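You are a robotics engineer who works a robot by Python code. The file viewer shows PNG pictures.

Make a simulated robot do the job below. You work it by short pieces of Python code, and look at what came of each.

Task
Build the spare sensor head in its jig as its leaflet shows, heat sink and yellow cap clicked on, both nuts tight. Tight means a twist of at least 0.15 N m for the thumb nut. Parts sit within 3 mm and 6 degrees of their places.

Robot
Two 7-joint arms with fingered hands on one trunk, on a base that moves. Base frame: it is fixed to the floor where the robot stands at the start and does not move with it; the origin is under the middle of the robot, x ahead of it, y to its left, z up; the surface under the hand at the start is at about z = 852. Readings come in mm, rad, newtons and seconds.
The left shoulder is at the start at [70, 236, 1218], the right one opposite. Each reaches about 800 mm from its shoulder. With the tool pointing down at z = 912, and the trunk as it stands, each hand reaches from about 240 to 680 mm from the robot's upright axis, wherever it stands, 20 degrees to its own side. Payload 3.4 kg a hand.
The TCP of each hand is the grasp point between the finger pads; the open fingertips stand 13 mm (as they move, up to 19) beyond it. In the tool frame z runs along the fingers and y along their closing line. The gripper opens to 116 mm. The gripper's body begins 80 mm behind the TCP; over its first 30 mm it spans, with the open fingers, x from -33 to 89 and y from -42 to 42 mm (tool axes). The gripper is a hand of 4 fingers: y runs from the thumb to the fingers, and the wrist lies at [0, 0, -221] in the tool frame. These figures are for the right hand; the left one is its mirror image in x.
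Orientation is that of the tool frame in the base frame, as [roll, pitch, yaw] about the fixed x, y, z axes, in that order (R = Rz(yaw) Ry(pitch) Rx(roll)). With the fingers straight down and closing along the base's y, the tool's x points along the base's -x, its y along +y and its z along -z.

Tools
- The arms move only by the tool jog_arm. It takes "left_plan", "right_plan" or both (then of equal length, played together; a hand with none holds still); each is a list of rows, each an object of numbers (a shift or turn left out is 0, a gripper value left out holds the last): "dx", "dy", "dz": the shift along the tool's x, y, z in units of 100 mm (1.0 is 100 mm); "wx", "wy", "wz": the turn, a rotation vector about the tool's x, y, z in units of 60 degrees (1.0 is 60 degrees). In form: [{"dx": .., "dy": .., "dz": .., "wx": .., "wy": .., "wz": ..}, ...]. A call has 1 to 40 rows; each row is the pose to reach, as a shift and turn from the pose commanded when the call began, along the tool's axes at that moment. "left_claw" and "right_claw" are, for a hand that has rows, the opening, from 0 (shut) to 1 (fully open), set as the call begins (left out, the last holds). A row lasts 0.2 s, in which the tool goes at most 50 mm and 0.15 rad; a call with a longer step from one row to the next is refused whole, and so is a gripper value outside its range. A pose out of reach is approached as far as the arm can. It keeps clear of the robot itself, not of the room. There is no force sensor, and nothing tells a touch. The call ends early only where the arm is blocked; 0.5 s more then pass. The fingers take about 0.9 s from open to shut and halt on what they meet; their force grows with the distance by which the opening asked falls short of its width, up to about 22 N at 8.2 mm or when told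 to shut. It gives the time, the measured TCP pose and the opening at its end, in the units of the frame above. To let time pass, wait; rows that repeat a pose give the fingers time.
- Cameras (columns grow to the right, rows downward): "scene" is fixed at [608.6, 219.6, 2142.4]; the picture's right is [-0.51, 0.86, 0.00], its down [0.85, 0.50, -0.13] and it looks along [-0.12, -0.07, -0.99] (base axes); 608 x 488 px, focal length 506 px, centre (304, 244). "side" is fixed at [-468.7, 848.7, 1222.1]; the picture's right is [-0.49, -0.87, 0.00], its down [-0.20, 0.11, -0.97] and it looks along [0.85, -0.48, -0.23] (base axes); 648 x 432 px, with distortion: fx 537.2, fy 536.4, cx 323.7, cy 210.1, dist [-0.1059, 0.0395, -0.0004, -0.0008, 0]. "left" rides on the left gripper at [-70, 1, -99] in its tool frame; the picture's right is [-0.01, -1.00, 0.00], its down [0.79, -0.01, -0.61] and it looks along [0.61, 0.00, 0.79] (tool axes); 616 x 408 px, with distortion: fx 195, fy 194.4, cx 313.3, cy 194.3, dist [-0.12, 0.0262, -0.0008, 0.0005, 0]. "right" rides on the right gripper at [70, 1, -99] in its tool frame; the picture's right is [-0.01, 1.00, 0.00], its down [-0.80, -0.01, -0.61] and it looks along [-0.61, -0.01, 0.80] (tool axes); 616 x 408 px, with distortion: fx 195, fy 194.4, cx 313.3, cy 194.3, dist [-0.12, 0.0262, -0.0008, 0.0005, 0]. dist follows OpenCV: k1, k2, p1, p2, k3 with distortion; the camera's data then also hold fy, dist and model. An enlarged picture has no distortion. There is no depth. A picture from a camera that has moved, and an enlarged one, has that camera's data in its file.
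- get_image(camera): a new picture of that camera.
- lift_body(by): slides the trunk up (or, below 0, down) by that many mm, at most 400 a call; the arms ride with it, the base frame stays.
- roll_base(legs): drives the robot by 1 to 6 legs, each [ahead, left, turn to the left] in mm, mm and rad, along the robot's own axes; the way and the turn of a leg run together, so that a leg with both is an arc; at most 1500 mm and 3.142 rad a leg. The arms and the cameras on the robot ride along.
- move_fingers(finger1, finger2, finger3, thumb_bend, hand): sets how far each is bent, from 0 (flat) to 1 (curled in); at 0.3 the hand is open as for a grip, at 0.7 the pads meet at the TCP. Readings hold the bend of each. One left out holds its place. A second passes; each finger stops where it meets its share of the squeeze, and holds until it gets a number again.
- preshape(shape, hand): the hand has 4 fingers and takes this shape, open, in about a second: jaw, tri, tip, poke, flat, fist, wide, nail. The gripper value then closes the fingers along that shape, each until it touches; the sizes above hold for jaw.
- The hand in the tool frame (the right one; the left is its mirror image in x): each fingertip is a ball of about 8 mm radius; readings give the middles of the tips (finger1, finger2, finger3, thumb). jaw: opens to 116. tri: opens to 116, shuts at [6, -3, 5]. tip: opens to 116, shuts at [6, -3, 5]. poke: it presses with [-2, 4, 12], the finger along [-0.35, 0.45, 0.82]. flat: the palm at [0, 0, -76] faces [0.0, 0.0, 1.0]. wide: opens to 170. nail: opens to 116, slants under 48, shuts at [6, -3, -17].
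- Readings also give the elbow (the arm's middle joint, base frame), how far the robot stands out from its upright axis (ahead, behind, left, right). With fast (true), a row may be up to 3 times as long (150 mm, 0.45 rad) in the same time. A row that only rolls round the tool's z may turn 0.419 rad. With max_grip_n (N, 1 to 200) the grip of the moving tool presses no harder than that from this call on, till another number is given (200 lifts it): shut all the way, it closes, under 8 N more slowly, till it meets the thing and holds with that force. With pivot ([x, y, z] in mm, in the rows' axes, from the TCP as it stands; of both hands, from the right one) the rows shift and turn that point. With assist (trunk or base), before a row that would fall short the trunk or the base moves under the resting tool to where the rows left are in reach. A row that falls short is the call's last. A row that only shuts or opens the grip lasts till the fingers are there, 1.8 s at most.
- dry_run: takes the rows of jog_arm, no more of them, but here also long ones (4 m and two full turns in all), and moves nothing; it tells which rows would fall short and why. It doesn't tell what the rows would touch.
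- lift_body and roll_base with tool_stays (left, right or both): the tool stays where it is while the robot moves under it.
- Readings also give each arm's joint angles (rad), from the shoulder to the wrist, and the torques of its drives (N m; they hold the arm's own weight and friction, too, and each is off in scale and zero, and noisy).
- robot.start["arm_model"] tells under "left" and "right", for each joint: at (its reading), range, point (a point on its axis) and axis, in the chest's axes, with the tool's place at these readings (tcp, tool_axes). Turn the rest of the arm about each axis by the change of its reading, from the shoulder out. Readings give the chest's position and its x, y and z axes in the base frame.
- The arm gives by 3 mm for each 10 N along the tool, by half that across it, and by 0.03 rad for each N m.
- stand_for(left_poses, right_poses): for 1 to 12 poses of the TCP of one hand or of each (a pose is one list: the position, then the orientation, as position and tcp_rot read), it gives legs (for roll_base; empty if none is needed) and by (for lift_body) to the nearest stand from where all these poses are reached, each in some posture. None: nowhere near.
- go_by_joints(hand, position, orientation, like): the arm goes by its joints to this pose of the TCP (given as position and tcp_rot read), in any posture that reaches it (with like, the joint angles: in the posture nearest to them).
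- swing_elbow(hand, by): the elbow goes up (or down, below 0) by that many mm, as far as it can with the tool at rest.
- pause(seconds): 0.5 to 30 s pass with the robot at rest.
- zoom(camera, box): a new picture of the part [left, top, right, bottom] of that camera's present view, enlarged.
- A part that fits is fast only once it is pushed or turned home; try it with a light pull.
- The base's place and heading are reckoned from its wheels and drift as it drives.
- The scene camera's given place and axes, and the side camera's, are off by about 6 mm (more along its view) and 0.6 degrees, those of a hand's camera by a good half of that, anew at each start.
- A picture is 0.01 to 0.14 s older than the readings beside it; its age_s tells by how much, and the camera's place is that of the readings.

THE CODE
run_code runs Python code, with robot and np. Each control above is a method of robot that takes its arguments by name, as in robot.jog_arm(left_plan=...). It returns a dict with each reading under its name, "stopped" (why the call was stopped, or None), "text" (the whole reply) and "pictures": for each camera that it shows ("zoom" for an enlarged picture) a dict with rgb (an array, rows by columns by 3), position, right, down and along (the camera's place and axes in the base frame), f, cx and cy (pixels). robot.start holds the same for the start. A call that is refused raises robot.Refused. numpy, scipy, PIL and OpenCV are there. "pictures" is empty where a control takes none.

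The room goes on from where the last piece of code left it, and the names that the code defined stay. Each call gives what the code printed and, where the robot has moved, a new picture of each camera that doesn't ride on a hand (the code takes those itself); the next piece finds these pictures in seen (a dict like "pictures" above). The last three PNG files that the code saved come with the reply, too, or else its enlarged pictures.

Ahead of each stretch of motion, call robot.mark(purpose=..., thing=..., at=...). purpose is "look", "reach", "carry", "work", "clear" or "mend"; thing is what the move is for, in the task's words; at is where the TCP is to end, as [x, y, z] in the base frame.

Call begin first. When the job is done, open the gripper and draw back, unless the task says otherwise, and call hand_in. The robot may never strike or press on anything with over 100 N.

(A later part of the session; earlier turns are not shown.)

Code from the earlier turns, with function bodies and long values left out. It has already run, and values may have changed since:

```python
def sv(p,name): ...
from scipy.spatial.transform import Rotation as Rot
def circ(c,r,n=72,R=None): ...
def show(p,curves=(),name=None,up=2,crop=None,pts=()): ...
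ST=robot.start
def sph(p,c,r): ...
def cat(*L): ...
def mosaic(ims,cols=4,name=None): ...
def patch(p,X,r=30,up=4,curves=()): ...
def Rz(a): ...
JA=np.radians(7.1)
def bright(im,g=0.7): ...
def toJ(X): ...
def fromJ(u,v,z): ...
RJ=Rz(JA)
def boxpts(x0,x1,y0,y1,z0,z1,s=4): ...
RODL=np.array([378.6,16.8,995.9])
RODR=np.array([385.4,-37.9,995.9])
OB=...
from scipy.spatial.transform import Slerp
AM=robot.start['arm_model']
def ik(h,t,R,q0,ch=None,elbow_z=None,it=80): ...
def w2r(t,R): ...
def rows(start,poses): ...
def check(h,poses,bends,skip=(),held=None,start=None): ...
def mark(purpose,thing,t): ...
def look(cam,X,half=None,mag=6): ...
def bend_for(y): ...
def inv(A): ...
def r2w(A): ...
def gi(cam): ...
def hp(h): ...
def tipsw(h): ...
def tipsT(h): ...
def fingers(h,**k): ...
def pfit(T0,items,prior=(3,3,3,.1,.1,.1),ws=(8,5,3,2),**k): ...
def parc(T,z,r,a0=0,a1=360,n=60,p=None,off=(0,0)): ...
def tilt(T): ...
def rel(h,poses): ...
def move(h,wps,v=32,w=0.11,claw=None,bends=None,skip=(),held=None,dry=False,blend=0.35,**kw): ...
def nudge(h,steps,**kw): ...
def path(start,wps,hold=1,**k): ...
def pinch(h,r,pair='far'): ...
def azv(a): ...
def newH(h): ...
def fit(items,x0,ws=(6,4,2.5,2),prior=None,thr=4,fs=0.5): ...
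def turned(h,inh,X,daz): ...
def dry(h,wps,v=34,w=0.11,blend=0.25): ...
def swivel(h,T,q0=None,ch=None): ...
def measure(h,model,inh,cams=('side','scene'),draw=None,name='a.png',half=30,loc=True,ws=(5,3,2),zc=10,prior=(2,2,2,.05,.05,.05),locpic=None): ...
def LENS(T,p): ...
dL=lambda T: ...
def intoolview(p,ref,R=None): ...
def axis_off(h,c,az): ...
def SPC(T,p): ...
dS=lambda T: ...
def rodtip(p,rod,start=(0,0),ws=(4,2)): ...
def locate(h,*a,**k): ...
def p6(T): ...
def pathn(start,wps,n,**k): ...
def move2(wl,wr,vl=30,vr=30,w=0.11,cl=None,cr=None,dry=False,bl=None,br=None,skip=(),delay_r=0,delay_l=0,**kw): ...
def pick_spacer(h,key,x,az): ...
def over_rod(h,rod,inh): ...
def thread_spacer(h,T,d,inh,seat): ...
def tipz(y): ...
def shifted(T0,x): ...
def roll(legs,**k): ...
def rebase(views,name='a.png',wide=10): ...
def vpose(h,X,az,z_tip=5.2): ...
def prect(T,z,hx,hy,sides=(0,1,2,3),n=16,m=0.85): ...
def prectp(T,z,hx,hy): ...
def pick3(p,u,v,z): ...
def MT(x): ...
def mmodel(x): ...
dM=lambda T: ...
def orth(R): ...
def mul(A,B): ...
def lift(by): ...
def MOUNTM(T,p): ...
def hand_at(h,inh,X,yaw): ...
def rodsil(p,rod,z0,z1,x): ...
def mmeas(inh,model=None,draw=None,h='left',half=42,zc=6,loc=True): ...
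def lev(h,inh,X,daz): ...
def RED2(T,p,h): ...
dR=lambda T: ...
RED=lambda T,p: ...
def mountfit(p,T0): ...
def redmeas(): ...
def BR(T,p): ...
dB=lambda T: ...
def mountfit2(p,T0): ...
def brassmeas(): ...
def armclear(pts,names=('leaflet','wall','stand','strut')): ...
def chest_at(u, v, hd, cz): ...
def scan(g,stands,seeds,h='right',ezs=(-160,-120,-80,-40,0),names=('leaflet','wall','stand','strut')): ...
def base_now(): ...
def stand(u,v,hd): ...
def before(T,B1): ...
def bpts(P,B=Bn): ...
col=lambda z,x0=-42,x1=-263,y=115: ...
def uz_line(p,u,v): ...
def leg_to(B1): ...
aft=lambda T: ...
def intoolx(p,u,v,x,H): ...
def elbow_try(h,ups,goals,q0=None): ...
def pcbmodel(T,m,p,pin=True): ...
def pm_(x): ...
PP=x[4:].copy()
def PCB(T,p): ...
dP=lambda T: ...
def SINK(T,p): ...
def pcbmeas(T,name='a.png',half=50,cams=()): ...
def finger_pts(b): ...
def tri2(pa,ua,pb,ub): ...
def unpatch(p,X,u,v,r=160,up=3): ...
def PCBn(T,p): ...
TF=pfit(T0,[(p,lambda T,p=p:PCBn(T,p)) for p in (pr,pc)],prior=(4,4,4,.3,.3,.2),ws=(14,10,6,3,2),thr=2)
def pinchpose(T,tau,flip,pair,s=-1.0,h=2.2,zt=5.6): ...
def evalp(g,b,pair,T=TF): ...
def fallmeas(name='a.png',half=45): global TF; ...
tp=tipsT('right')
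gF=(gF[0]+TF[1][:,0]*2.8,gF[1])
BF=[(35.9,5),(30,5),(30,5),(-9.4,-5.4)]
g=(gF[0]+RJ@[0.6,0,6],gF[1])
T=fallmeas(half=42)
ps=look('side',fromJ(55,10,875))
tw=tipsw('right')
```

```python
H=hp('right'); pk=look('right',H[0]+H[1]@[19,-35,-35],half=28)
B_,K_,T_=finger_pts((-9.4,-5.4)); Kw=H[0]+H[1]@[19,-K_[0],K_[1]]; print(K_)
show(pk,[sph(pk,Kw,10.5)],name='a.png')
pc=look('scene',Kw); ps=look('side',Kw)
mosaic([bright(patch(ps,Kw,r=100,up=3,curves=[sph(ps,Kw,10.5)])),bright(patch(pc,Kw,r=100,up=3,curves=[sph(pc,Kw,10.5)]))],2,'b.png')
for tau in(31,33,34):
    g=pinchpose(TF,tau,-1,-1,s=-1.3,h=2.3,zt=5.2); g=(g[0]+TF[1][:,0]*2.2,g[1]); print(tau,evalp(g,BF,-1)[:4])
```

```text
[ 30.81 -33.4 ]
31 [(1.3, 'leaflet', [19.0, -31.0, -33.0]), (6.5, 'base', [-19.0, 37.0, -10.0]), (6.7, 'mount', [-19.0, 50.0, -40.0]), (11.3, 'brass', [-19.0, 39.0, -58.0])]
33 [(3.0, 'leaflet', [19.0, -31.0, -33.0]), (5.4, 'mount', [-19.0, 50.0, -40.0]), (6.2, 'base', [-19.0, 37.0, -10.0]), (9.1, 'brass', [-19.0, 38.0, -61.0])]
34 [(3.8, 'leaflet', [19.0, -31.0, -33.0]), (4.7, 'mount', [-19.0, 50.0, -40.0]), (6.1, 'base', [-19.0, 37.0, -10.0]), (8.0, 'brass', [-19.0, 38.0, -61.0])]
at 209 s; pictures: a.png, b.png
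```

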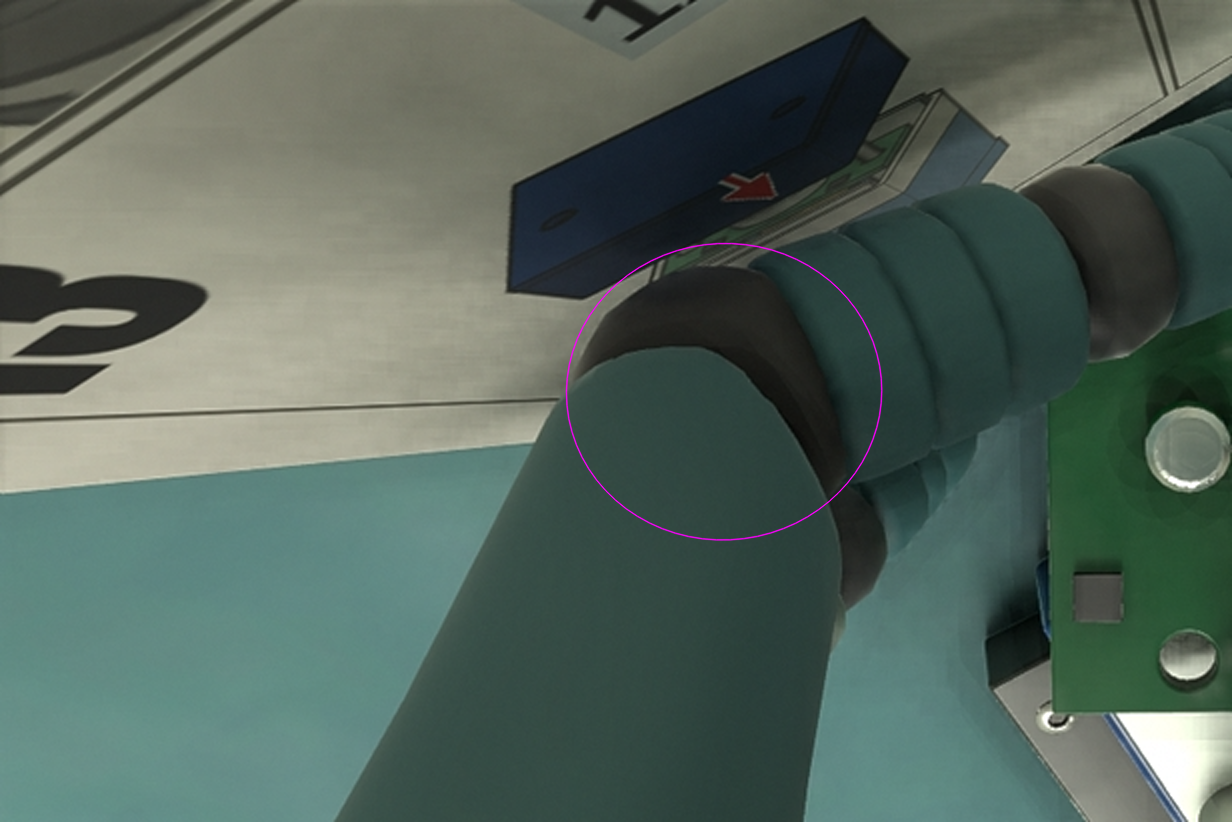

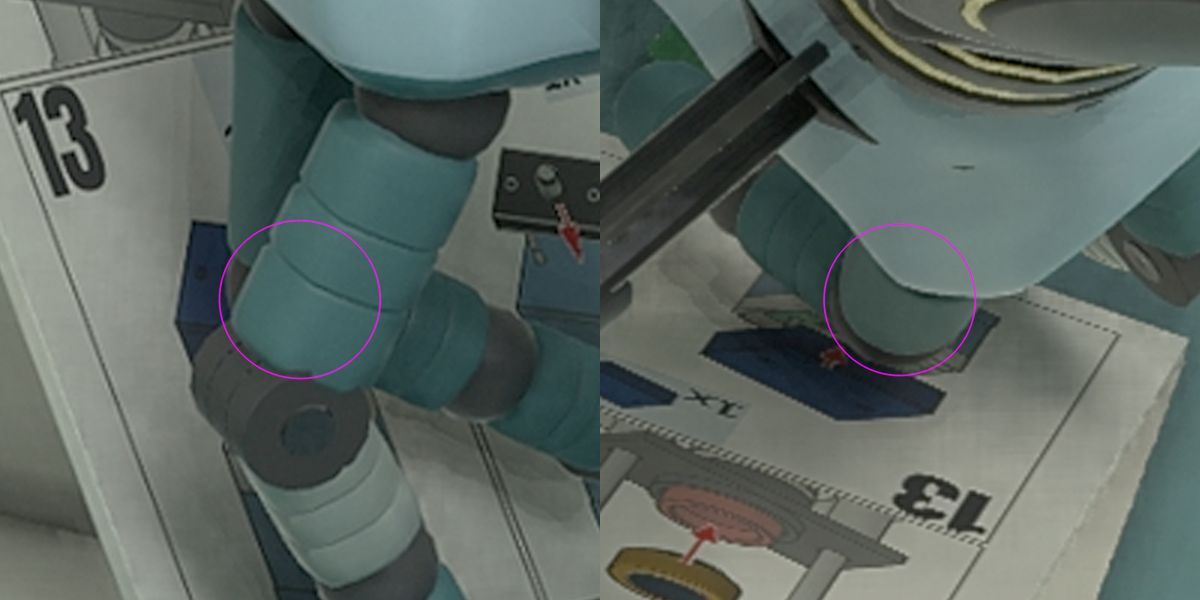

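```python
g=pinchpose(T,33,-1,-1,s=-1.3,h=2.4,zt=5.2); g=(g[0]+T[1][:,0]*2.6,g[1]); tq=np.array(ST['right_joint torques'])
move('right',[g],v=4,track=False)
T=fallmeas(half=42); print(tq)
ps=look('side',fromJ(55,10,875)); sv(bright(patch(ps,fromJ(55,10,875),r=150,up=3,curves=[sph(ps,t,8) for t in tipsw('right')[1:3]])),'b.png')
```

```text
right 5 rows t=210.6 at [ 72.41   8.08 875.99] err [1.7  1.15 1.24] mm [-0.    0.32  0.27] deg grip 14.5 elbow [ 130. -197. 1222.] chest 1429.9 q [ 0.72  0.29 -1.93  1.67 -2.55  1.49  0.81]
locate right [('jf_r', 1.0), ('jl_f', 0.7), ('jl_n', 0.1), ('jr_f', 0.2)] shift [-0.65 -1.64 -0.55] mm [-0.18 -0.09 -0.25] deg
[(93, 192, 0.44)] [ 52.81  10.9  864.45] shift [-0.84 -0.08 -0.89] mm [ 0.22  0.51 -0.35] deg 
 tips in board frame [-26.8   0.1   2.8] [32.2 -1.3  2.5] [5.13, -0.88, 2.46, 4.2, 0.33, 0.05, -0.01]
[ 6.3  -0.97  2.89  3.87 -0.23  0.28 -0.06]
at 211 s; pictures: scene, side, a.png, b.png
```

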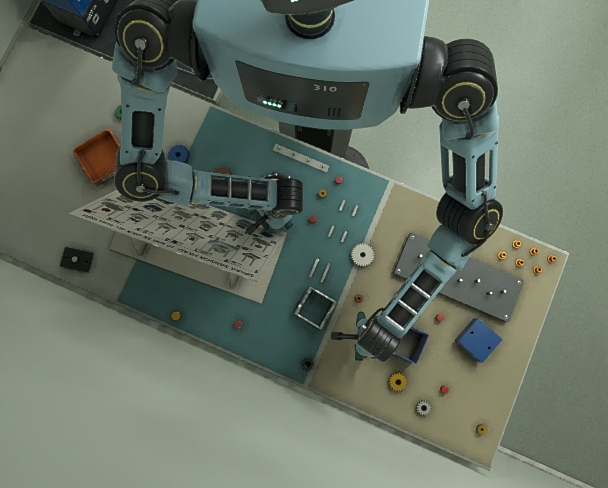

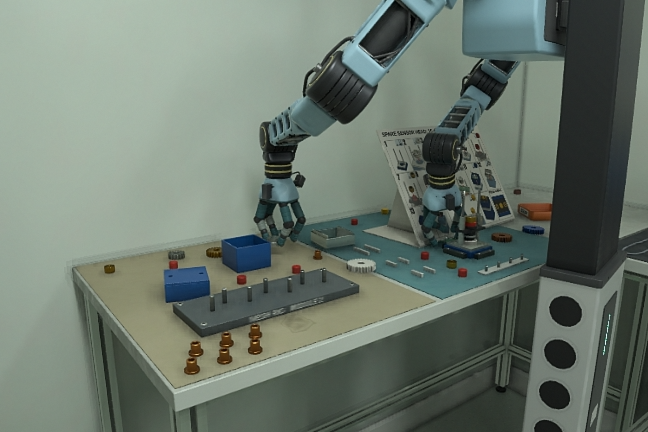

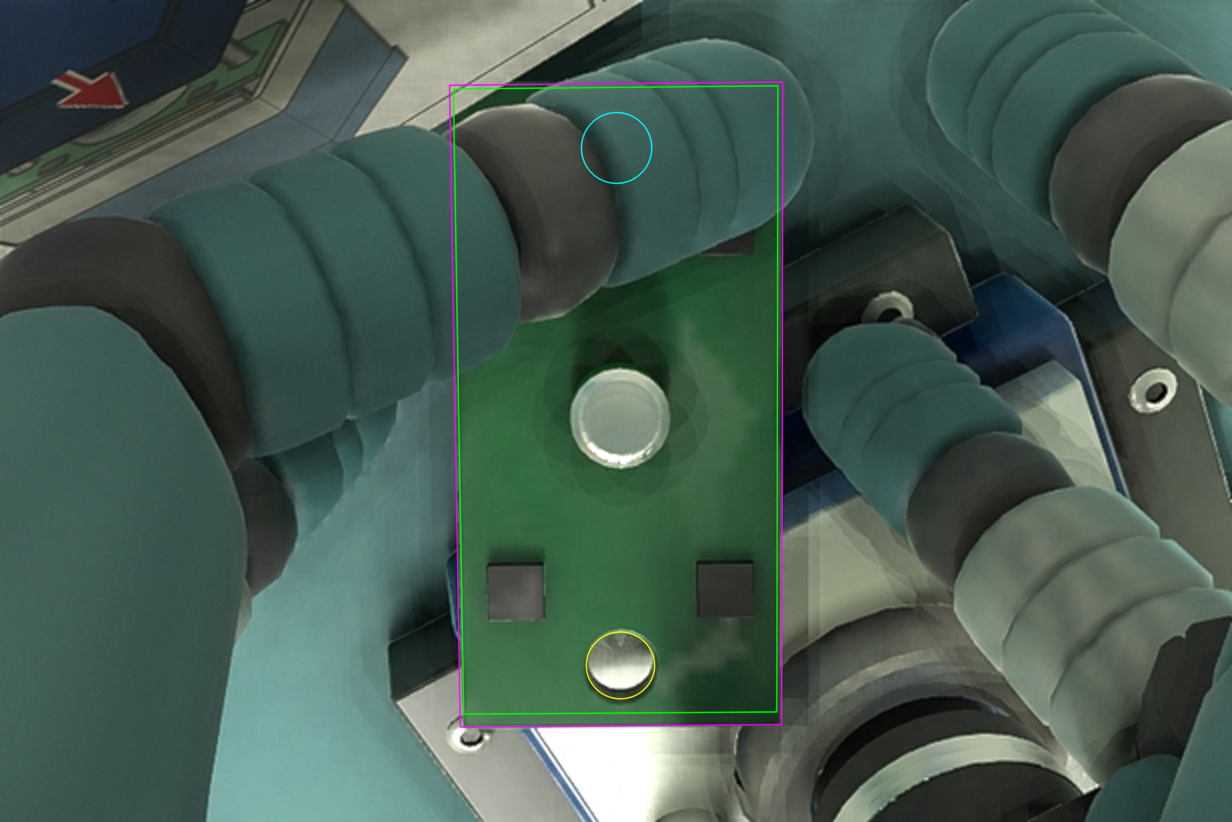

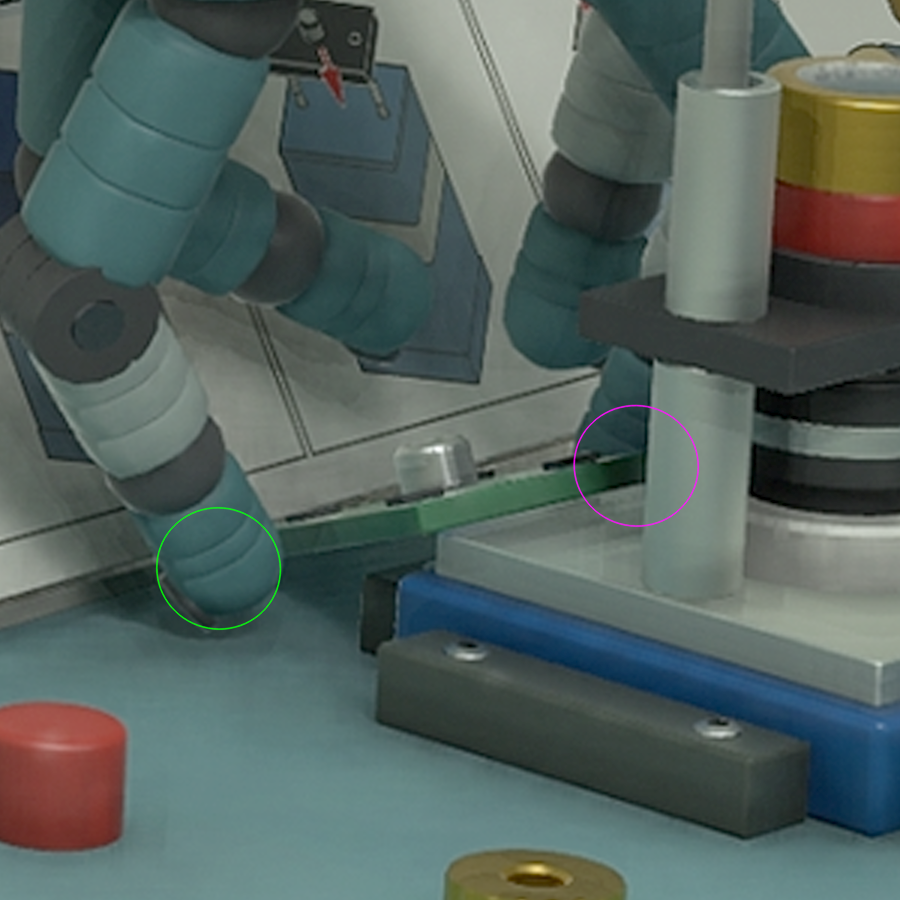

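```python
d=RJ.T@(T[1]@[0,-2.3,-1.2]); nudge('right',[d,d],track=False)
T=fallmeas(half=42)
I=mul(inv(hp('right')),T); yc=I[0][1]; print('board centre y in tool',yc)
fingers('right',finger2=bend_for(yc+25.25-1.8),finger3=bend_for(-yc+25.25-1.8))
T=fallmeas(half=42)
ps=look('side',fromJ(55,10,875)); sv(bright(patch(ps,fromJ(55,10,875),r=150,up=3,curves=[sph(ps,t,8) for t in tipsw('right')[1:3]])),'b.png')
```

```text
right 2 rows t=211.7 at [ 72.71   7.41 874.17] err [0.52 1.39 1.3 ] mm [0.13 0.37 0.29] deg grip 14.5 elbow [ 130. -197. 1222.] chest 1429.9 q [ 0.72  0.29 -1.93  1.66 -2.55  1.48  0.81]
locate right [('jf_r', 2.2), ('jl_f', 0.6), ('jl_n', 0.1), ('jr_f', 0.2)] shift [-0.32 -0.58  0.1 ] mm [-0.21 -0.1  -0.19] deg
[(97, 192, 0.45)] [ 53.62  11.1  865.45] shift [-0.06  0.22  0.11] mm [ 0.14 -0.03  0.04] deg 
 tips in board frame [-28.   -0.1   1.2] [32.6 -0.9  0.7] [4.9, 0.02, 1.89, 4.31, 0.28, 0.02, -0.03]
board centre y in tool 2.369268553424673
t 213.1 bend [0.5, 0.58, 0.6, 0.84] tips [[18.8, 35.9, 4.9], [-18.4, 26.0, 4.1], [-19.0, -22.4, 5.7], [17.7, 9.2, -6.5]] w 14.5
locate right [('jf_r', 0.4), ('jl_f', 0.7), ('jl_n', 0.1), ('jr_f', 0.2)] shift [-0.05 -0.13  0.45] mm [-0.3  -0.03 -0.2 ] deg
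[(94, 192, 0.45)] [ 53.    11.25 865.29] shift [-0.7   0.29 -0.05] mm [0.08 0.14 0.53] deg 
 tips in board frame [-23.1  -0.4   2.4] [25.3 -1.3  0.7] [5.7, -0.1, 1.95, 2.75, 0.11, 0.28, -0.07]
at 213 s; pictures: scene, side, a.png, b.png
```

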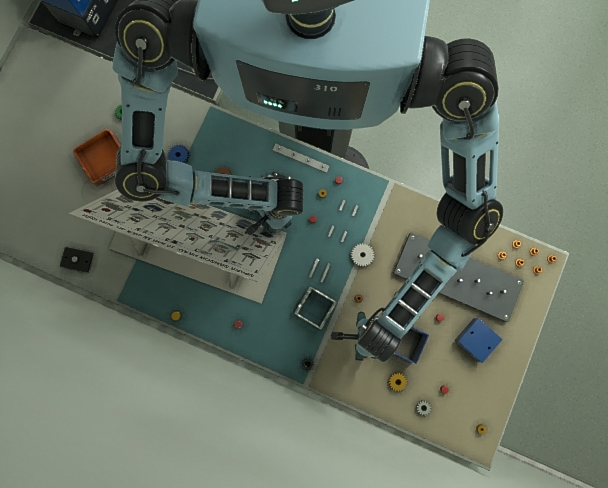

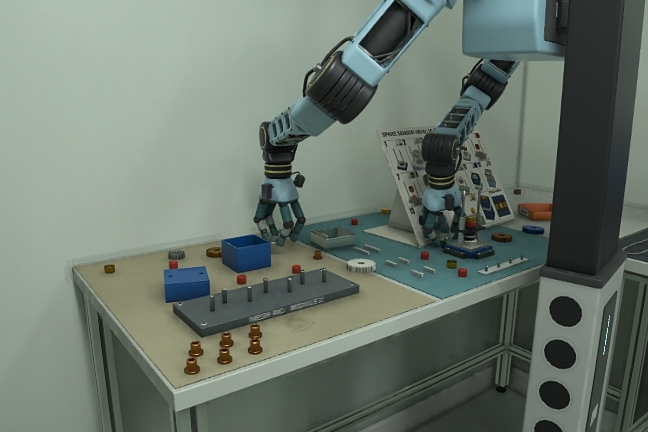

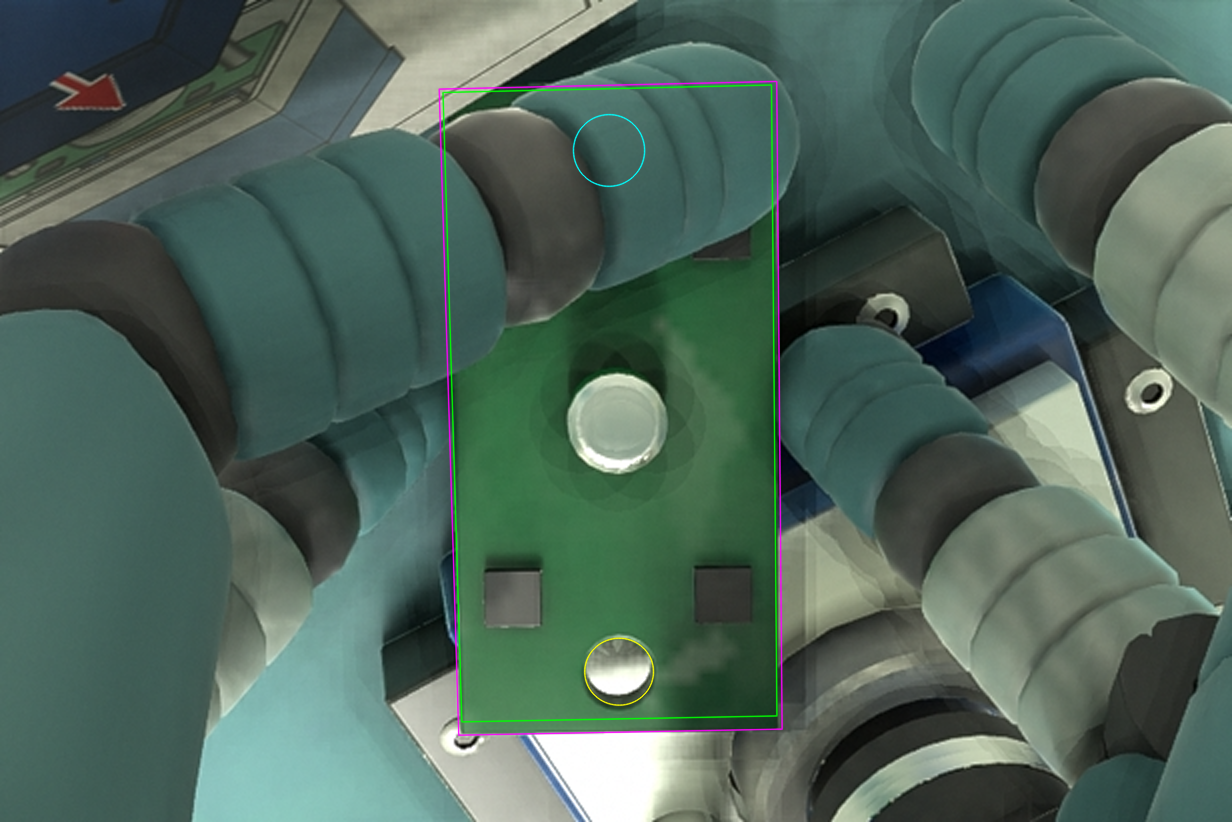

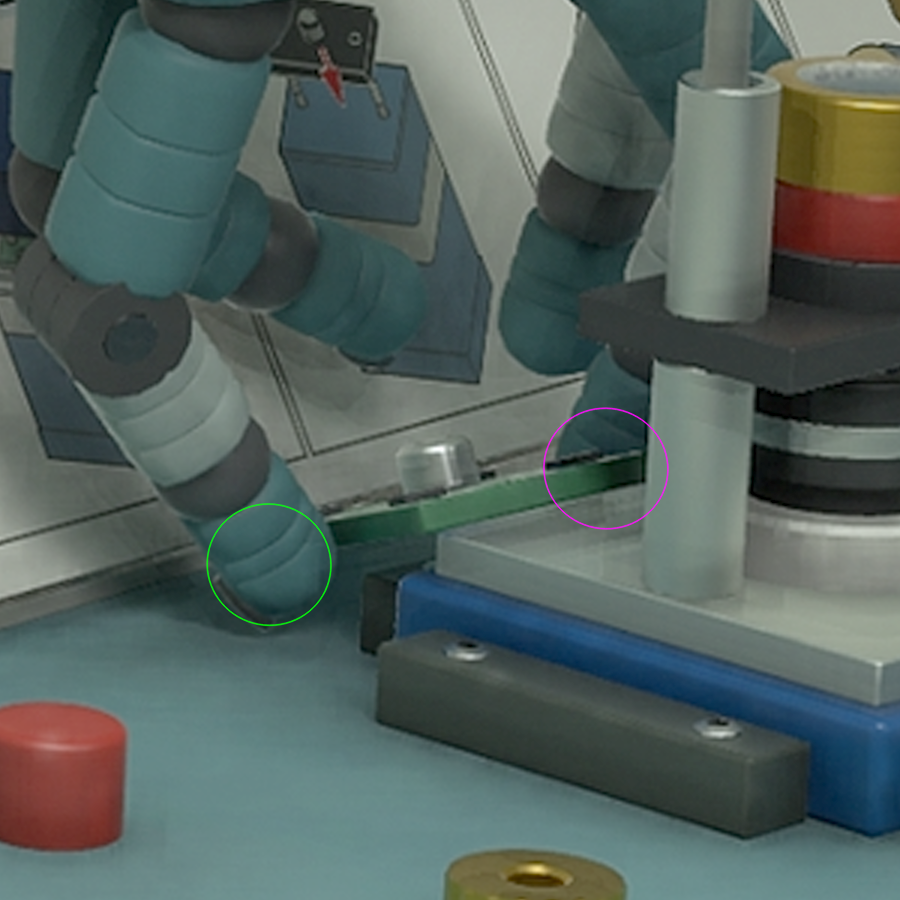

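```python
I0=mul(inv(hp('right')),T); mark('mend','circuit board',fromJ(0,0,1020))
nudge('right',[[-1,0.3,3],[-2.5,0.5,7],[-2,1,12],[1,1.5,18],[4,2,24],[4,2,24]],track=False)
def heldpcb(I,half=42,prior=(2,2,2,.15,.15,.05),ws=(14,10,6,3,2),loc=False):
    if loc: locate('right',look('right',fromJ(0,0,865),half=75))
    H=hp('right'); T0=mul(H,I); pr=look('right',T0[0],half=half); ps=look('side',T0[0]); 
    T=pfit(T0,[(pr,lambda T:cat(PCBn(T,pr),parc(T,PP[0]+5.6,4.95,n=30)))],prior=prior,ws=ws,thr=2); I=mul(inv(H),T); tp=(tipsw('right')-T[0])@T[1]
    print(fit.info,toJ(T[0]),'tilt',tilt(T),'yaw %.2f'%np.degrees(np.arctan2(T[1][1,0],T[1][0,0])-JA),'lean %.1f'%np.degrees(np.arctan2(I[1][0,2],-I[1][2,2])),'\n tips in board frame',tp[1].round(1),tp[2].round(1),ST['right_joint torques'])
    show(pr,dP(T)[:4],name='a.png'); sv(bright(patch(ps,T0[0],r=150,up=3,curves=dP(T)[:2]+[circ(RODL,1.78),circ(RODR,1.78)])),'b.png'); heldpcb.P=(pr,ps); return T,I
T,I=heldpcb(I0)
```

```text
right 6 rows t=215.0 at [ 75.89   8.1  897.54] err [-0.13 -0.01  0.67] mm [0.27 0.1  0.24] deg grip 14.5 elbow [ 138. -204. 1229.] chest 1430.2 q [ 0.76  0.32 -1.91  1.75 -2.53  1.53  0.82]
[(124, 222, 0.49)] [ 58.11  12.64 887.24] tilt [22.74  4.55] yaw 64.54 lean 32.4 
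 tips in board frame [-22.4  -0.9   2. ] [23.6 -0.9  1. ] [6.9, -0.14, 3.18, 4.19, -0.2, 0.43, -0.04]
at 215 s; pictures: scene, side, a.png, b.png
```

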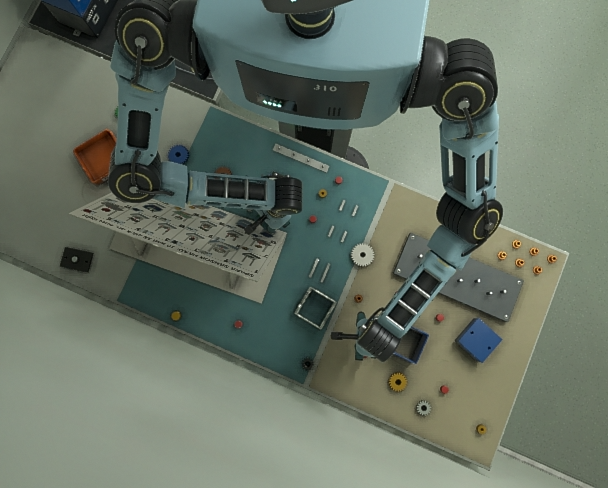

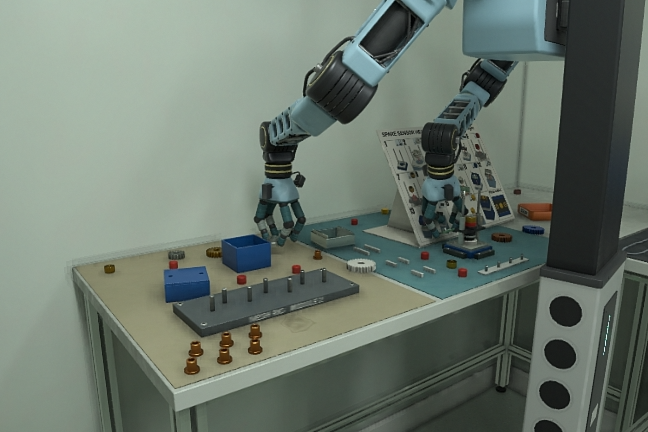

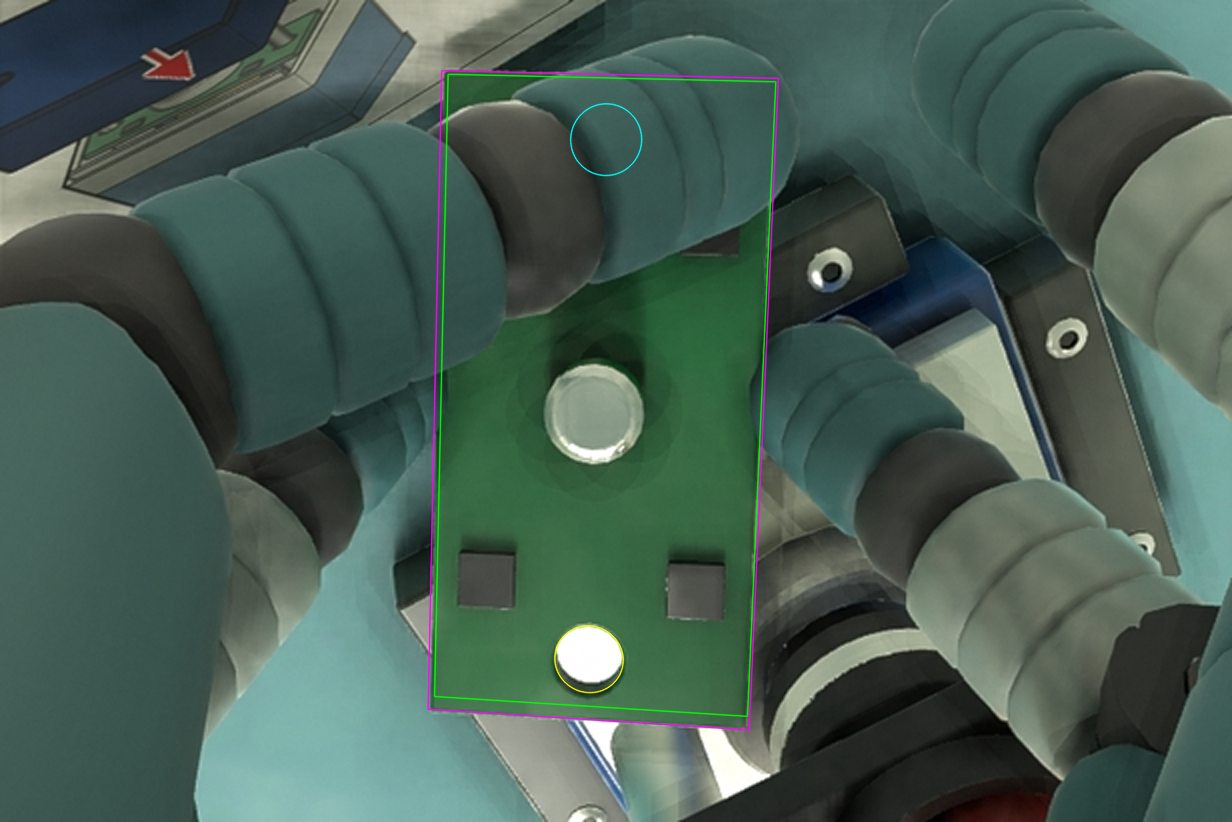

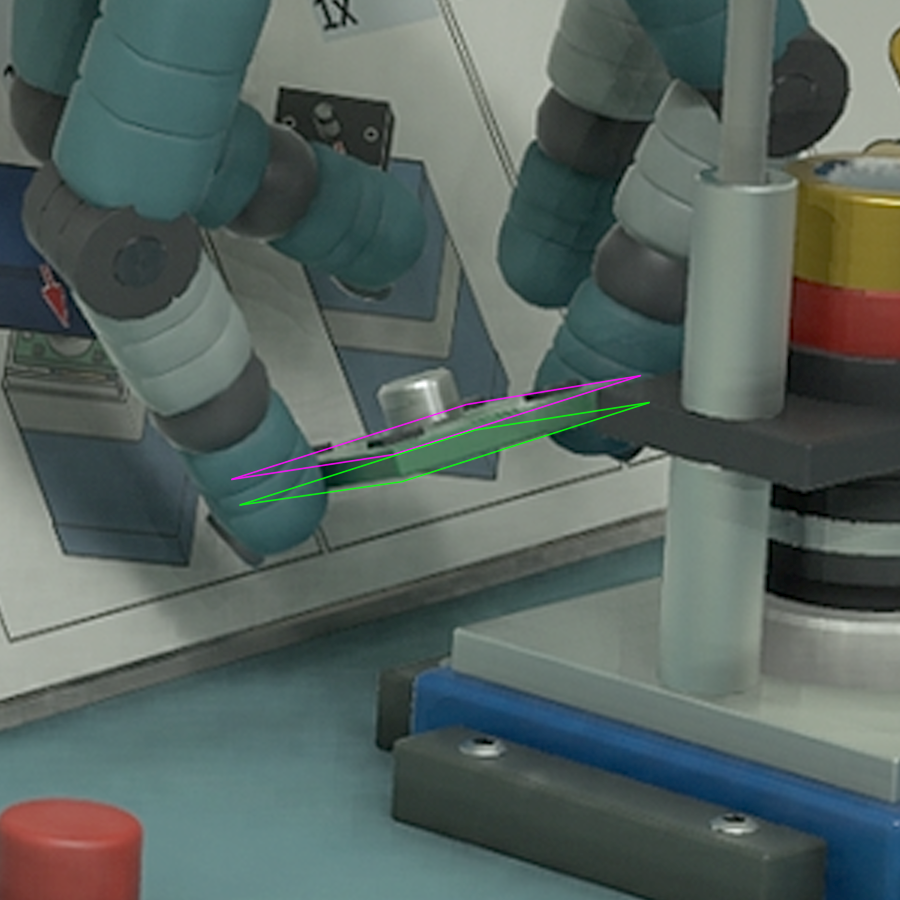

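```python
import inspect
print(PP, RODL, RODR, toJ(RODL), toJ(RODR))
print({k:(v if not hasattr(v,'shape') else v.shape) for k,v in OB.items()} if isinstance(OB,dict) else len(OB))
```

```text
[ 3.63 17.26 34.13  3.65  6.55  5.53 11.12 18.99  3.12] [378.6  16.8 995.9] [385.4 -37.9 995.9] [ -0.05  27.52 995.9 ] [ -0.06 -27.6  995.9 ]
{'rodL': <function <lambda> at 0x7f26a8bb8360>, 'rodR': <function <lambda> at 0x7f26a8bb8680>, 'table': <function <lambda> at 0x7f26a8bb80e0>, 'wall': <function <lambda> at 0x7f26a78dfc40>, 'leaflet': <function <lambda> at 0x7f26a7a777e0>, 'stand': <function <lambda> at 0x7f26a8bb8040>, 'base': <function <lambda> at 0x7f26a7a76020>, 'jigbars': <function <lambda> at 0x7f26a7a76d40>, 'rig': <function <lambda> at 0x7f26a8bbab60>, 'ring': <function addcyl.<locals>.<lambda> at 0x7f26a8adfd80>, 'lens': <function addcyl.<locals>.<lambda> at 0x7f26a7a0fce0>, 'nut1': <function addcyl.<locals>.<lambda> at 0x7f26a8bbb060>, 'nut2': <function addcyl.<locals>.<lambda> at 0x7f26a8bbb100>, 'cap': <function addcyl.<locals>.<lambda> at 0x7f26a8bbb1a0>, 'plate': <function addbox.<locals>.<lambda> at 0x7f26a8bbb600>, 'tube': <function addbox.<locals>.<lambda> at 0x7f26a8bbb6a0>, 'frame': <function addbox.<locals>.<lambda> at 0x7f26a8bbb740>, 'lid': <function addbox.<locals>.<lambda> at 0x7f26a8bbb7e0>, 'o0': <function addcyl.<locals>.<lambda> at 0x7f26a8bbb880>, 'o1': <function addcyl.<locals>.<lambda> at 0x7f26a8bbb920>, 'o2': <function addcyl.<locals>.<lambda> at 0x7f26a8bbb9c0>, 'o3': <function addcyl.<locals>.<lambda> at 0x7f26a8bbba60>, 'o4': <function addcyl.<locals>.<lambda> at 0x7f26a8bbbb00>, 'o5': <function addcyl.<locals>.<lambda> at 0x7f26a8bbbba0>, 'o6': <function addcyl.<locals>.<lambda> at 0x7f26a8bbbc40>, 'o7': <function addcyl.<locals>.<lambda>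 at 0x7f26a8bbbce0>, 'o8': <function addcyl.<locals>.<lambda> at 0x7f26a8bbbd80>, 'o9': <function addcyl.<locals>.<lambda> at 0x7f26a8bbbe20>, 'o10': <function addcyl.<locals>.<lambda> at 0x7f26a8bbbec0>, 'o11': <function addcyl.<locals>.<lambda> at 0x7f26a8bbbf60>, 'o12': <function addcyl.<locals>.<lambda> at 0x7f26a8c3c040>, 'o13': <function addcyl.<locals>.<lambda> at 0x7f26a8c3c0e0>, 'o14': <function addcyl.<locals>.<lambda> at 0x7f26a8c3c180>, 'spL': <function addcyl.<locals>.<lambda> at 0x7f26a8bbb420>, 'spR': <function addcyl.<locals>.<lambda> at 0x7f26a8bbb240>, 'mount': <function <lambda> at 0x7f26a78818a0>, 'red': <function <lambda> at 0x7f26a7882480>, 'brass': <function <lambda> at 0x7f26a7a1ab60>, 'sp2': <function <lambda> at 0x7f26a7a18040>, 'sp3': <function <lambda> at 0x7f26a7883a60>}
at 215 s; pictures: none, as the robot has not moved
```

```python
T,I=heldpcb(I)
print(ST['right_bend'],ST['right_fingertips'])
sv(bright(gi('side')['rgb']),'c.png')
```

```text
[(131, 222, 0.5)] [ 58.13  12.63 887.3 ] tilt [22.63  4.69] yaw 64.52 lean 32.2 
 tips in board frame [-22.4  -0.9   1.9] [23.6 -0.9  1. ] [6.9, -0.14, 3.18, 4.19, -0.2, 0.43, -0.04]
[0.5, 0.59, 0.6, 0.84] [[18.8, 35.9, 4.9], [-18.1, 23.7, 3.1], [-18.9, -22.1, 8.0], [19.5, 8.2, -5.8]]
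at 215 s; pictures: a.png, b.png, c.png
```

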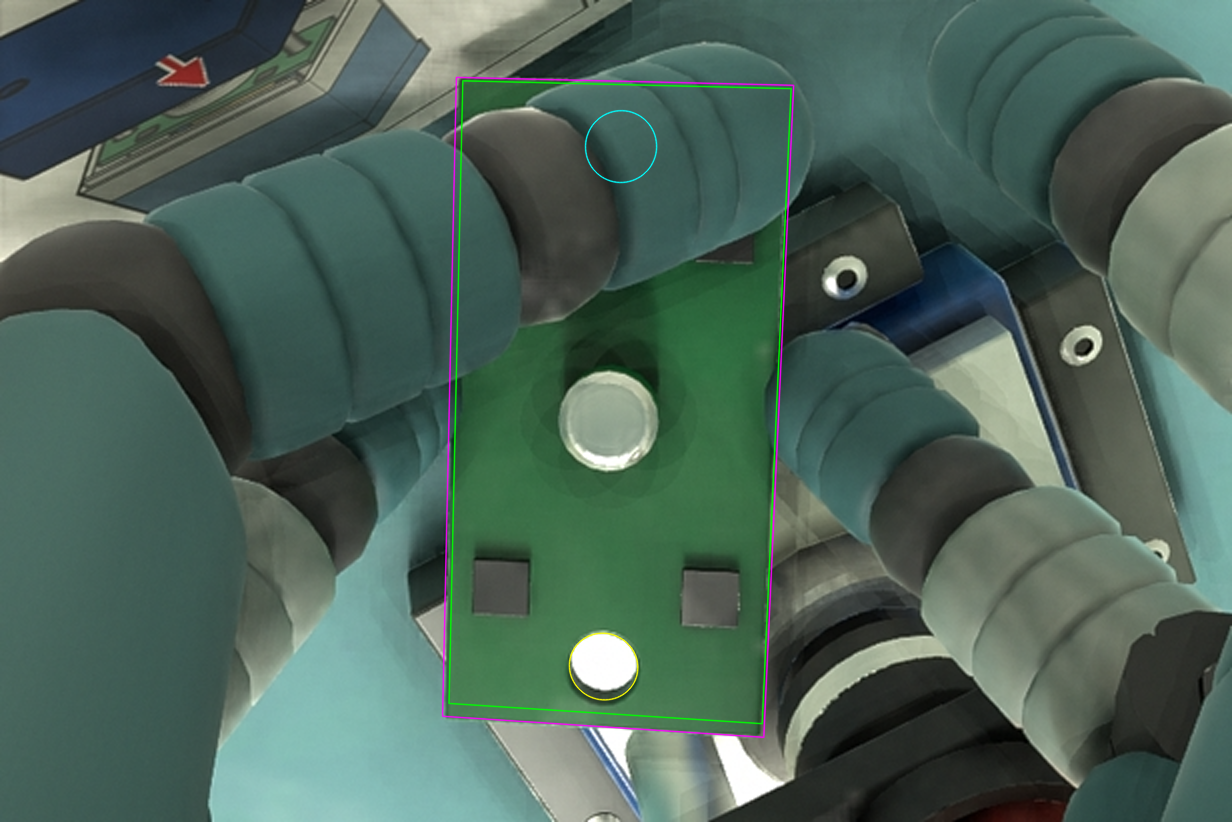

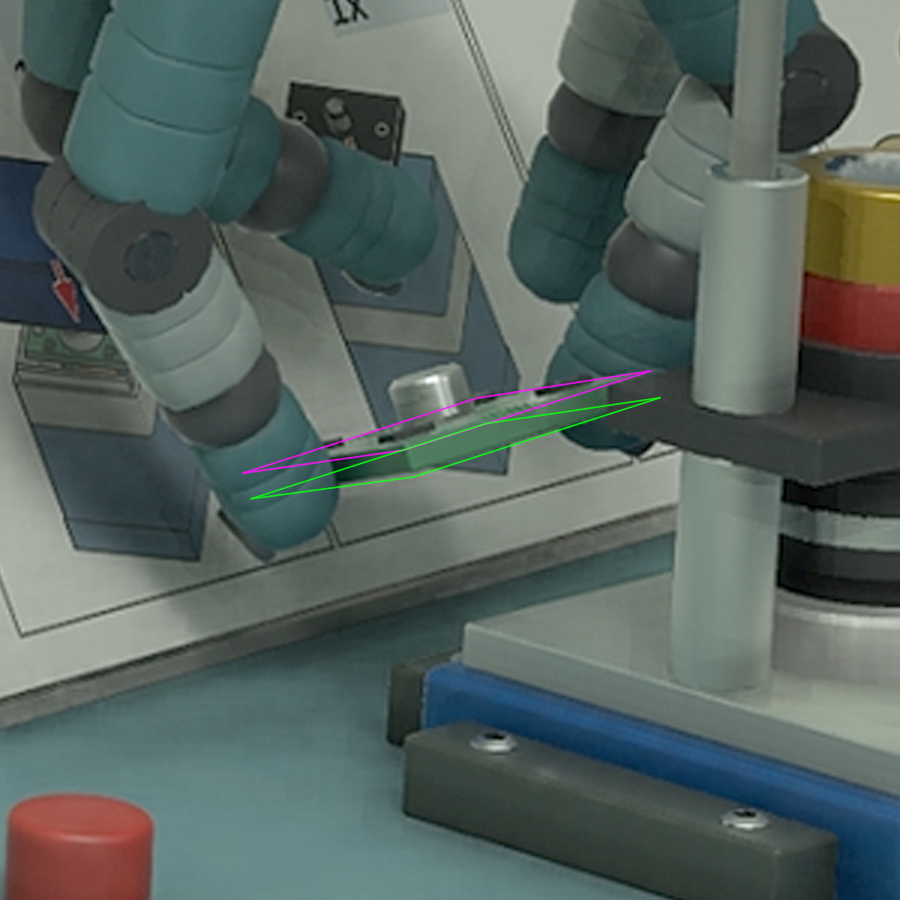

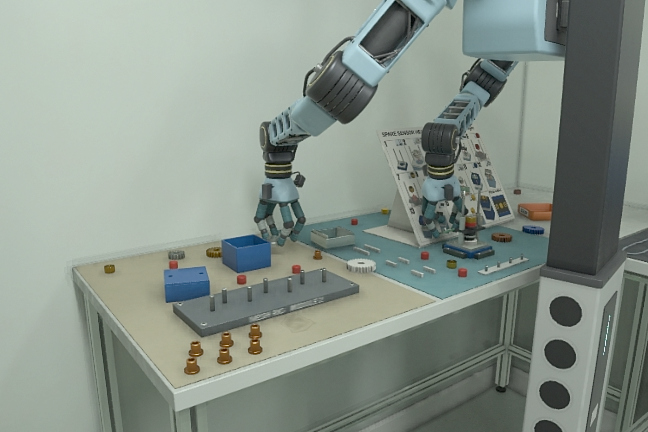

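```python
print(I)
H=hp('right'); print(toJ(H[0]), (RJ.T@H[1]).round(3))
print(ST['text'])
```

```text
(array([-19.99,   1.49,   6.24]), array([[-0.01, -0.85,  0.53],
       [-1.  , -0.04, -0.08],
       [ 0.09, -0.53, -0.84]]))
[ 75.89   8.1  897.54] [[ 0.9  -0.41  0.14]
 [-0.37 -0.9  -0.25]
 [ 0.23  0.17 -0.96]]
time_s: 215.0
left_position: [580.4, 371.7, 892.4]
left_tcp_rot: [3.138, 0.001, 2.044]
left_grip_width: 38.2
left_shape: fingers
left_bend: [0.57, 0.61, 0.62, 0.57]
left_fingertips: [[-18.6, 27.1, 4.5], [19.5, 19.4, 7.6], [19.4, -19.4, 7.0], [-17.9, -26.5, 5.5]]
left_joint angles: [0.529, 0.443, -0.848, 1.145, -2.44, 1.292, -2.557]
left_joint torques: [9.66, 2.04, 3.19, 2.94, 0.03, 0.0, -0.06]
left_elbow: [290.2, 386.7, 1219.0]
right_position: [456.7, 7.4, 898.8]
right_tcp_rot: [2.967, -0.227, -0.264]
right_grip_width: 14.5
right_shape: fingers
right_bend: [0.5, 0.59, 0.6, 0.84]
right_fingertips: [[18.8, 35.9, 4.9], [-18.1, 23.7, 3.1], [-18.9, -22.1, 8.0], [19.5, 8.2, -5.8]]
right_joint angles: [0.756, 0.319, -1.911, 1.749, -2.529, 1.534, 0.819]
right_joint torques: [6.9, -0.14, 3.18, 4.19, -0.2, 0.43, -0.04]
right_elbow: [544.2, -195.7, 1228.9]
right joints allow a turn about the tool's z of: [2.443, -4.189]
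trunk travel left (down, up): [-938.0, 2.0]
robot x, y, heading: [210.5, -4.3, 0.366]
stands out: [546.0, 263.0, 411.0, 359.0]
chest position: [210.5, -3.1, 1430.2]
chest axes: [[0.9342, 0.3568, -0.0023], [-0.3568, 0.9342, -0.0006], [0.0019, 0.0014, 1.0]]
at 215 s; pictures: none, as the robot has not moved
```

```python
bp=boxpts(-17.3,17.3,-34.1,34.1,0,3.7)[:,:3]; heldP=I[0]+bp@I[1].T
H=hp('right'); T=mul(H,I)
def boardat(X,yaw,I=I): 
    return mul((np.array(X,float),Rz(JA+np.radians(yaw))),inv(I))
def between(A,B,f,X,I):
    R=Slerp([0,1],Rot.from_matrix([A[1],B[1]]))(f).as_matrix(); return np.array(X,float)-R@I[0],R
b=[0.5,0.59,0.6,(-8.2,-5.8)]
for yaw in (0,180):
    G=boardat(fromJ(-0.7,0.6,1004),yaw)
    w1=(H[0]+RJ@[7,4,42],H[1])
    w2=between(H,G,0.45,fromJ(66,14,1022),I)
    w3=between(H,G,0.9,fromJ(22,4,1018),I)
    wps=[w1,w2,w3,G]
    pp=move('right',wps,v=30,w=0.12,bends=b,held=heldP,dry=True)
    print(yaw,toJ(G[0]))
print(AM['right']['range'])
```

```text
clear [(3.0, 'held:leaflet', 0), (7.5, 'held:mount', 0), (8.0, 'held:rodL', 14), (8.0, 'held:rodR', 14)]
16 every row is in reach [ 0.89  0.11 -1.93  1.97 -2.07  1.99  2.29] 0.0 elbow [ 155. -142. 1249.]
0 [   0.1   -12.96 1020.01]
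clear [(3.1, 'held:leaflet', 0), (7.5, 'held:mount', 0), (8.0, 'held:rodL', 21), (8.0, 'held:rodR', 21)]
23 right hand would fall short: row 15, 16, 17, 18, 19, 20, 21, 22, 23 (row 15: joint 3, 4, 5 at its end (1 is at the shoulder); short by 4.0 mm and 0.07 rad; another posture of the arm reaches the last pose; with assist the robot looks for a place from which the rows are in reach) [ 0.64  1.06 -1.84  2.46 -2.83  0.79 -1.25] 31.8 elbow [  91. -385. 1299.]
180 [  -1.5    14.16 1020.01]
[[-1.15192, 2.96706], [-0.40143, 2.56563], [-2.56563, 2.56563], [0.03491, 2.51327], [-2.86234, 2.86234], [-2.00713, 2.00713], [-3.00197, 3.00197]]
at 215 s; pictures: scene, side
```

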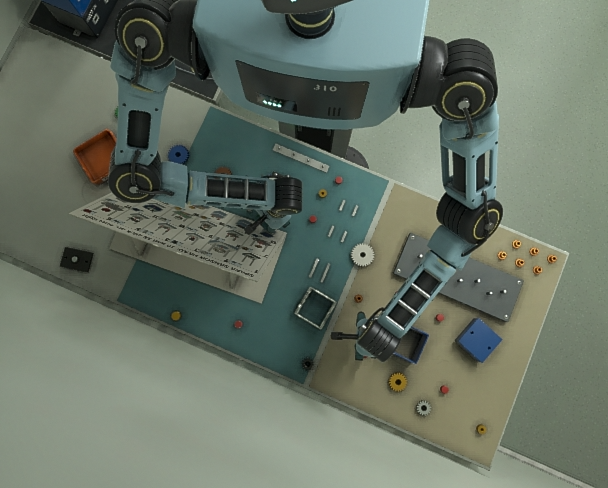

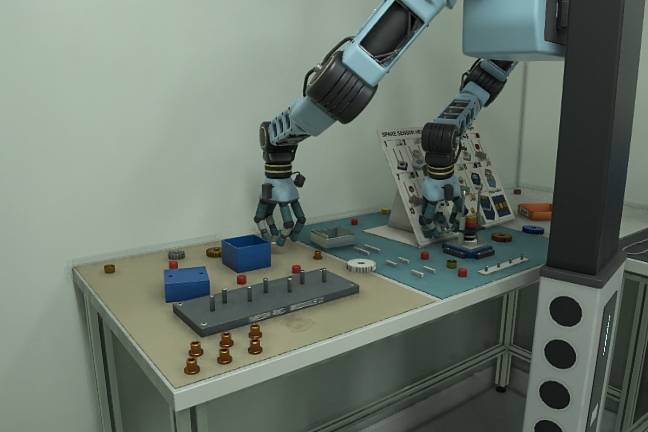

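```python
q0=np.array([0.89,0.11,-1.93,1.97,-2.07,1.99,2.29])
for z in (1004,939.5):
    G=boardat(fromJ(-0.7,0.6,z),0)
    for ez in (1180,1220,1250,1280,1310,1340):
        q,e,pts=ik('right',*w2r(*G),q0,None,elbow_z=ez,it=200)
        print(z,ez,q.round(2),round(e,1),toJ(r2w((pts[3],np.eye(3)))[0]).round(0),armclear(pts))
G=boardat(fromJ(-0.7,0.6,1004),0)
wps=[(H[0]+RJ@[7,4,42],H[1]),between(H,G,0.45,fromJ(66,14,1022),I),between(H,G,0.9,fromJ(22,4,1018),I),G]
G2=boardat(fromJ(-0.7,0.6,939),0)
for dz in (0,3,-3):
  for ax in (0,1):
    Gp=(G[0],Rot.from_rotvec(RJ[:,ax]*np.radians(dz)).as_matrix()@G[1]); Gq=(G2[0],Gp[1])
    pp=path(H,wps[:-1]+[Gp,Gq],v=30,w=0.12); q,C=rel('right',pp)
    print(dz,ax,len(pp),robot.dry_run(right_plan=rows(C,q))['text'].split('\n')[0][:200])
print(check('right',[G2],[.5,.59,.6,.5],start=G))
```

```text
Traceback (most recent call last):
  File "code180", line 6, in <module>
    print(z,ez,q.round(2),round(e,1),toJ(r2w((pts[3],np.eye(3)))[0]).round(0),armclear(pts))
                                                                              ~~~~~~~~^^^^^
  File "code127", line 11, in armclear
    out.append(min((round(float(OB[k](L).min()-r)),k) for k in names))
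               ~~~^^^^^^^^^^^^^^^^^^^^^^^^^^^^^^^^^^^^^^^^^^^^^^^^^^^
  File "code127", line 11, in <genexpr>
    out.append(min((round(float(OB[k](L).min()-r)),k) for k in names))
                                ~~^^^
KeyError: 'strut'
at 215 s; pictures: none, as the robot has not moved
```

```python
NM=('leaflet','wall','stand')
for z in (1004,939.5):
    G=boardat(fromJ(-0.7,0.6,z),0)
    for ez in (1180,1220,1250,1280,1310,1340):
        q,e,pts=ik('right',*w2r(*G),q0,None,elbow_z=ez,it=200)
        print(z,ez,q.round(2),round(e,1),toJ(r2w((pts[3],np.eye(3)))[0]).round(0),armclear(pts,NM))
G=boardat(fromJ(-0.7,0.6,1004),0)
wps=[(H[0]+RJ@[7,4,42],H[1]),between(H,G,0.45,fromJ(66,14,1022),I),between(H,G,0.9,fromJ(22,4,1018),I),G]
G2=boardat(fromJ(-0.7,0.6,939),0)
for dz in (0,3,-3):
  for ax in (0,1):
    Gp=(G[0],Rot.from_rotvec(RJ[:,ax]*np.radians(dz)).as_matrix()@G[1]); Gq=(G2[0],Gp[1])
    pp=path(H,wps[:-1]+[Gp,Gq],v=30,w=0.12); q,C=rel('right',pp)
    print(dz,ax,len(pp),robot.dry_run(right_plan=rows(C,q))['text'].split('\n')[0][:200])
print(check('right',[G2],[.5,.59,.6,.5],start=G))
```

```text
1004 1180 [ 0.43  0.18 -1.57  1.99 -2.57  1.99  1.95] 113.2 [  69. -180. 1181.] [(134, 'leaflet'), (144, 'leaflet')]
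1004 1220 [ 0.73  0.16 -1.81  1.97 -2.23  1.99  2.19] 44.2 [ 128. -161. 1220.] [(104, 'leaflet'), (114, 'leaflet')]
1004 1250 [ 0.89  0.11 -1.93  1.97 -2.07  1.99  2.29] 0.0 [ 155. -142. 1250.] [(107, 'leaflet'), (117, 'leaflet')]
1004 1280 [ 1.04  0.05 -2.04  1.97 -1.93  1.85  2.35] 0.0 [ 173. -121. 1279.] [(123, 'leaflet'), (133, 'leaflet')]
1004 1310 [ 1.17 -0.02 -2.12  1.97 -1.82  1.72  2.39] 0.0 [ 183.  -99. 1309.] [(147, 'leaflet'), (153, 'leaflet')]
1004 1340 [ 1.29 -0.11 -2.2   1.97 -1.71  1.59  2.42] 0.0 [ 187.  -76. 1339.] [(174, 'leaflet'), (170, 'leaflet')]
939.5 1180 [ 0.43  0.2  -1.67  1.77 -2.63  1.99  1.91] 34.9 [  67. -185. 1180.] [(136, 'leaflet'), (146, 'leaflet')]
939.5 1220 [ 0.74  0.12 -1.95  1.77 -2.27  1.91  2.14] 0.0 [ 126. -152. 1220.] [(105, 'leaflet'), (115, 'leaflet')]
939.5 1250 [ 0.91  0.04 -2.1   1.77 -2.08  1.77  2.25] 0.0 [ 150. -125. 1250.] [(109, 'leaflet'), (119, 'leaflet')]
939.5 1280 [ 1.05 -0.05 -2.22  1.77 -1.93  1.63  2.31] 0.0 [ 164.  -96. 1279.] [(126, 'leaflet'), (132, 'leaflet')]
939.5 1310 [ 1.18 -0.16 -2.33  1.77 -1.79  1.48  2.36] 0.0 [ 169.  -67. 1309.] [(151, 'leaflet'), (145, 'leaflet')]
939.5 1340 [ 1.3  -0.28 -2.43  1.77 -1.65  1.33  2.38] 0.0 [ 165.  -37. 1339.] [(180, 'leaflet'), (159, 'leaflet')]
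0 0 18 every row is in reach
0 1 18 every row is in reach
3 0 18 every row is in reach
3 1 18 every row is in reach
-3 0 18 every row is in reach
-3 1 18 every row is in reach
[(1.6, 'brass', 0, [-19.0, 24.0, 5.0]), (9.6, 'red', 0, [-19.0, 24.0, 5.0]), (16.3, 'mount', 0, [-19.0, 24.0, 5.0]), (16.7, 'rodL', 0, [-19.0, -32.0, -68.0]), (24.7, 'rodR', 0, [-19.0, 24.0, 5.0]), (35.2, 'sp2', 0, [-19.0, 24.0, 5.0])]
at 215 s; pictures: scene, side
```

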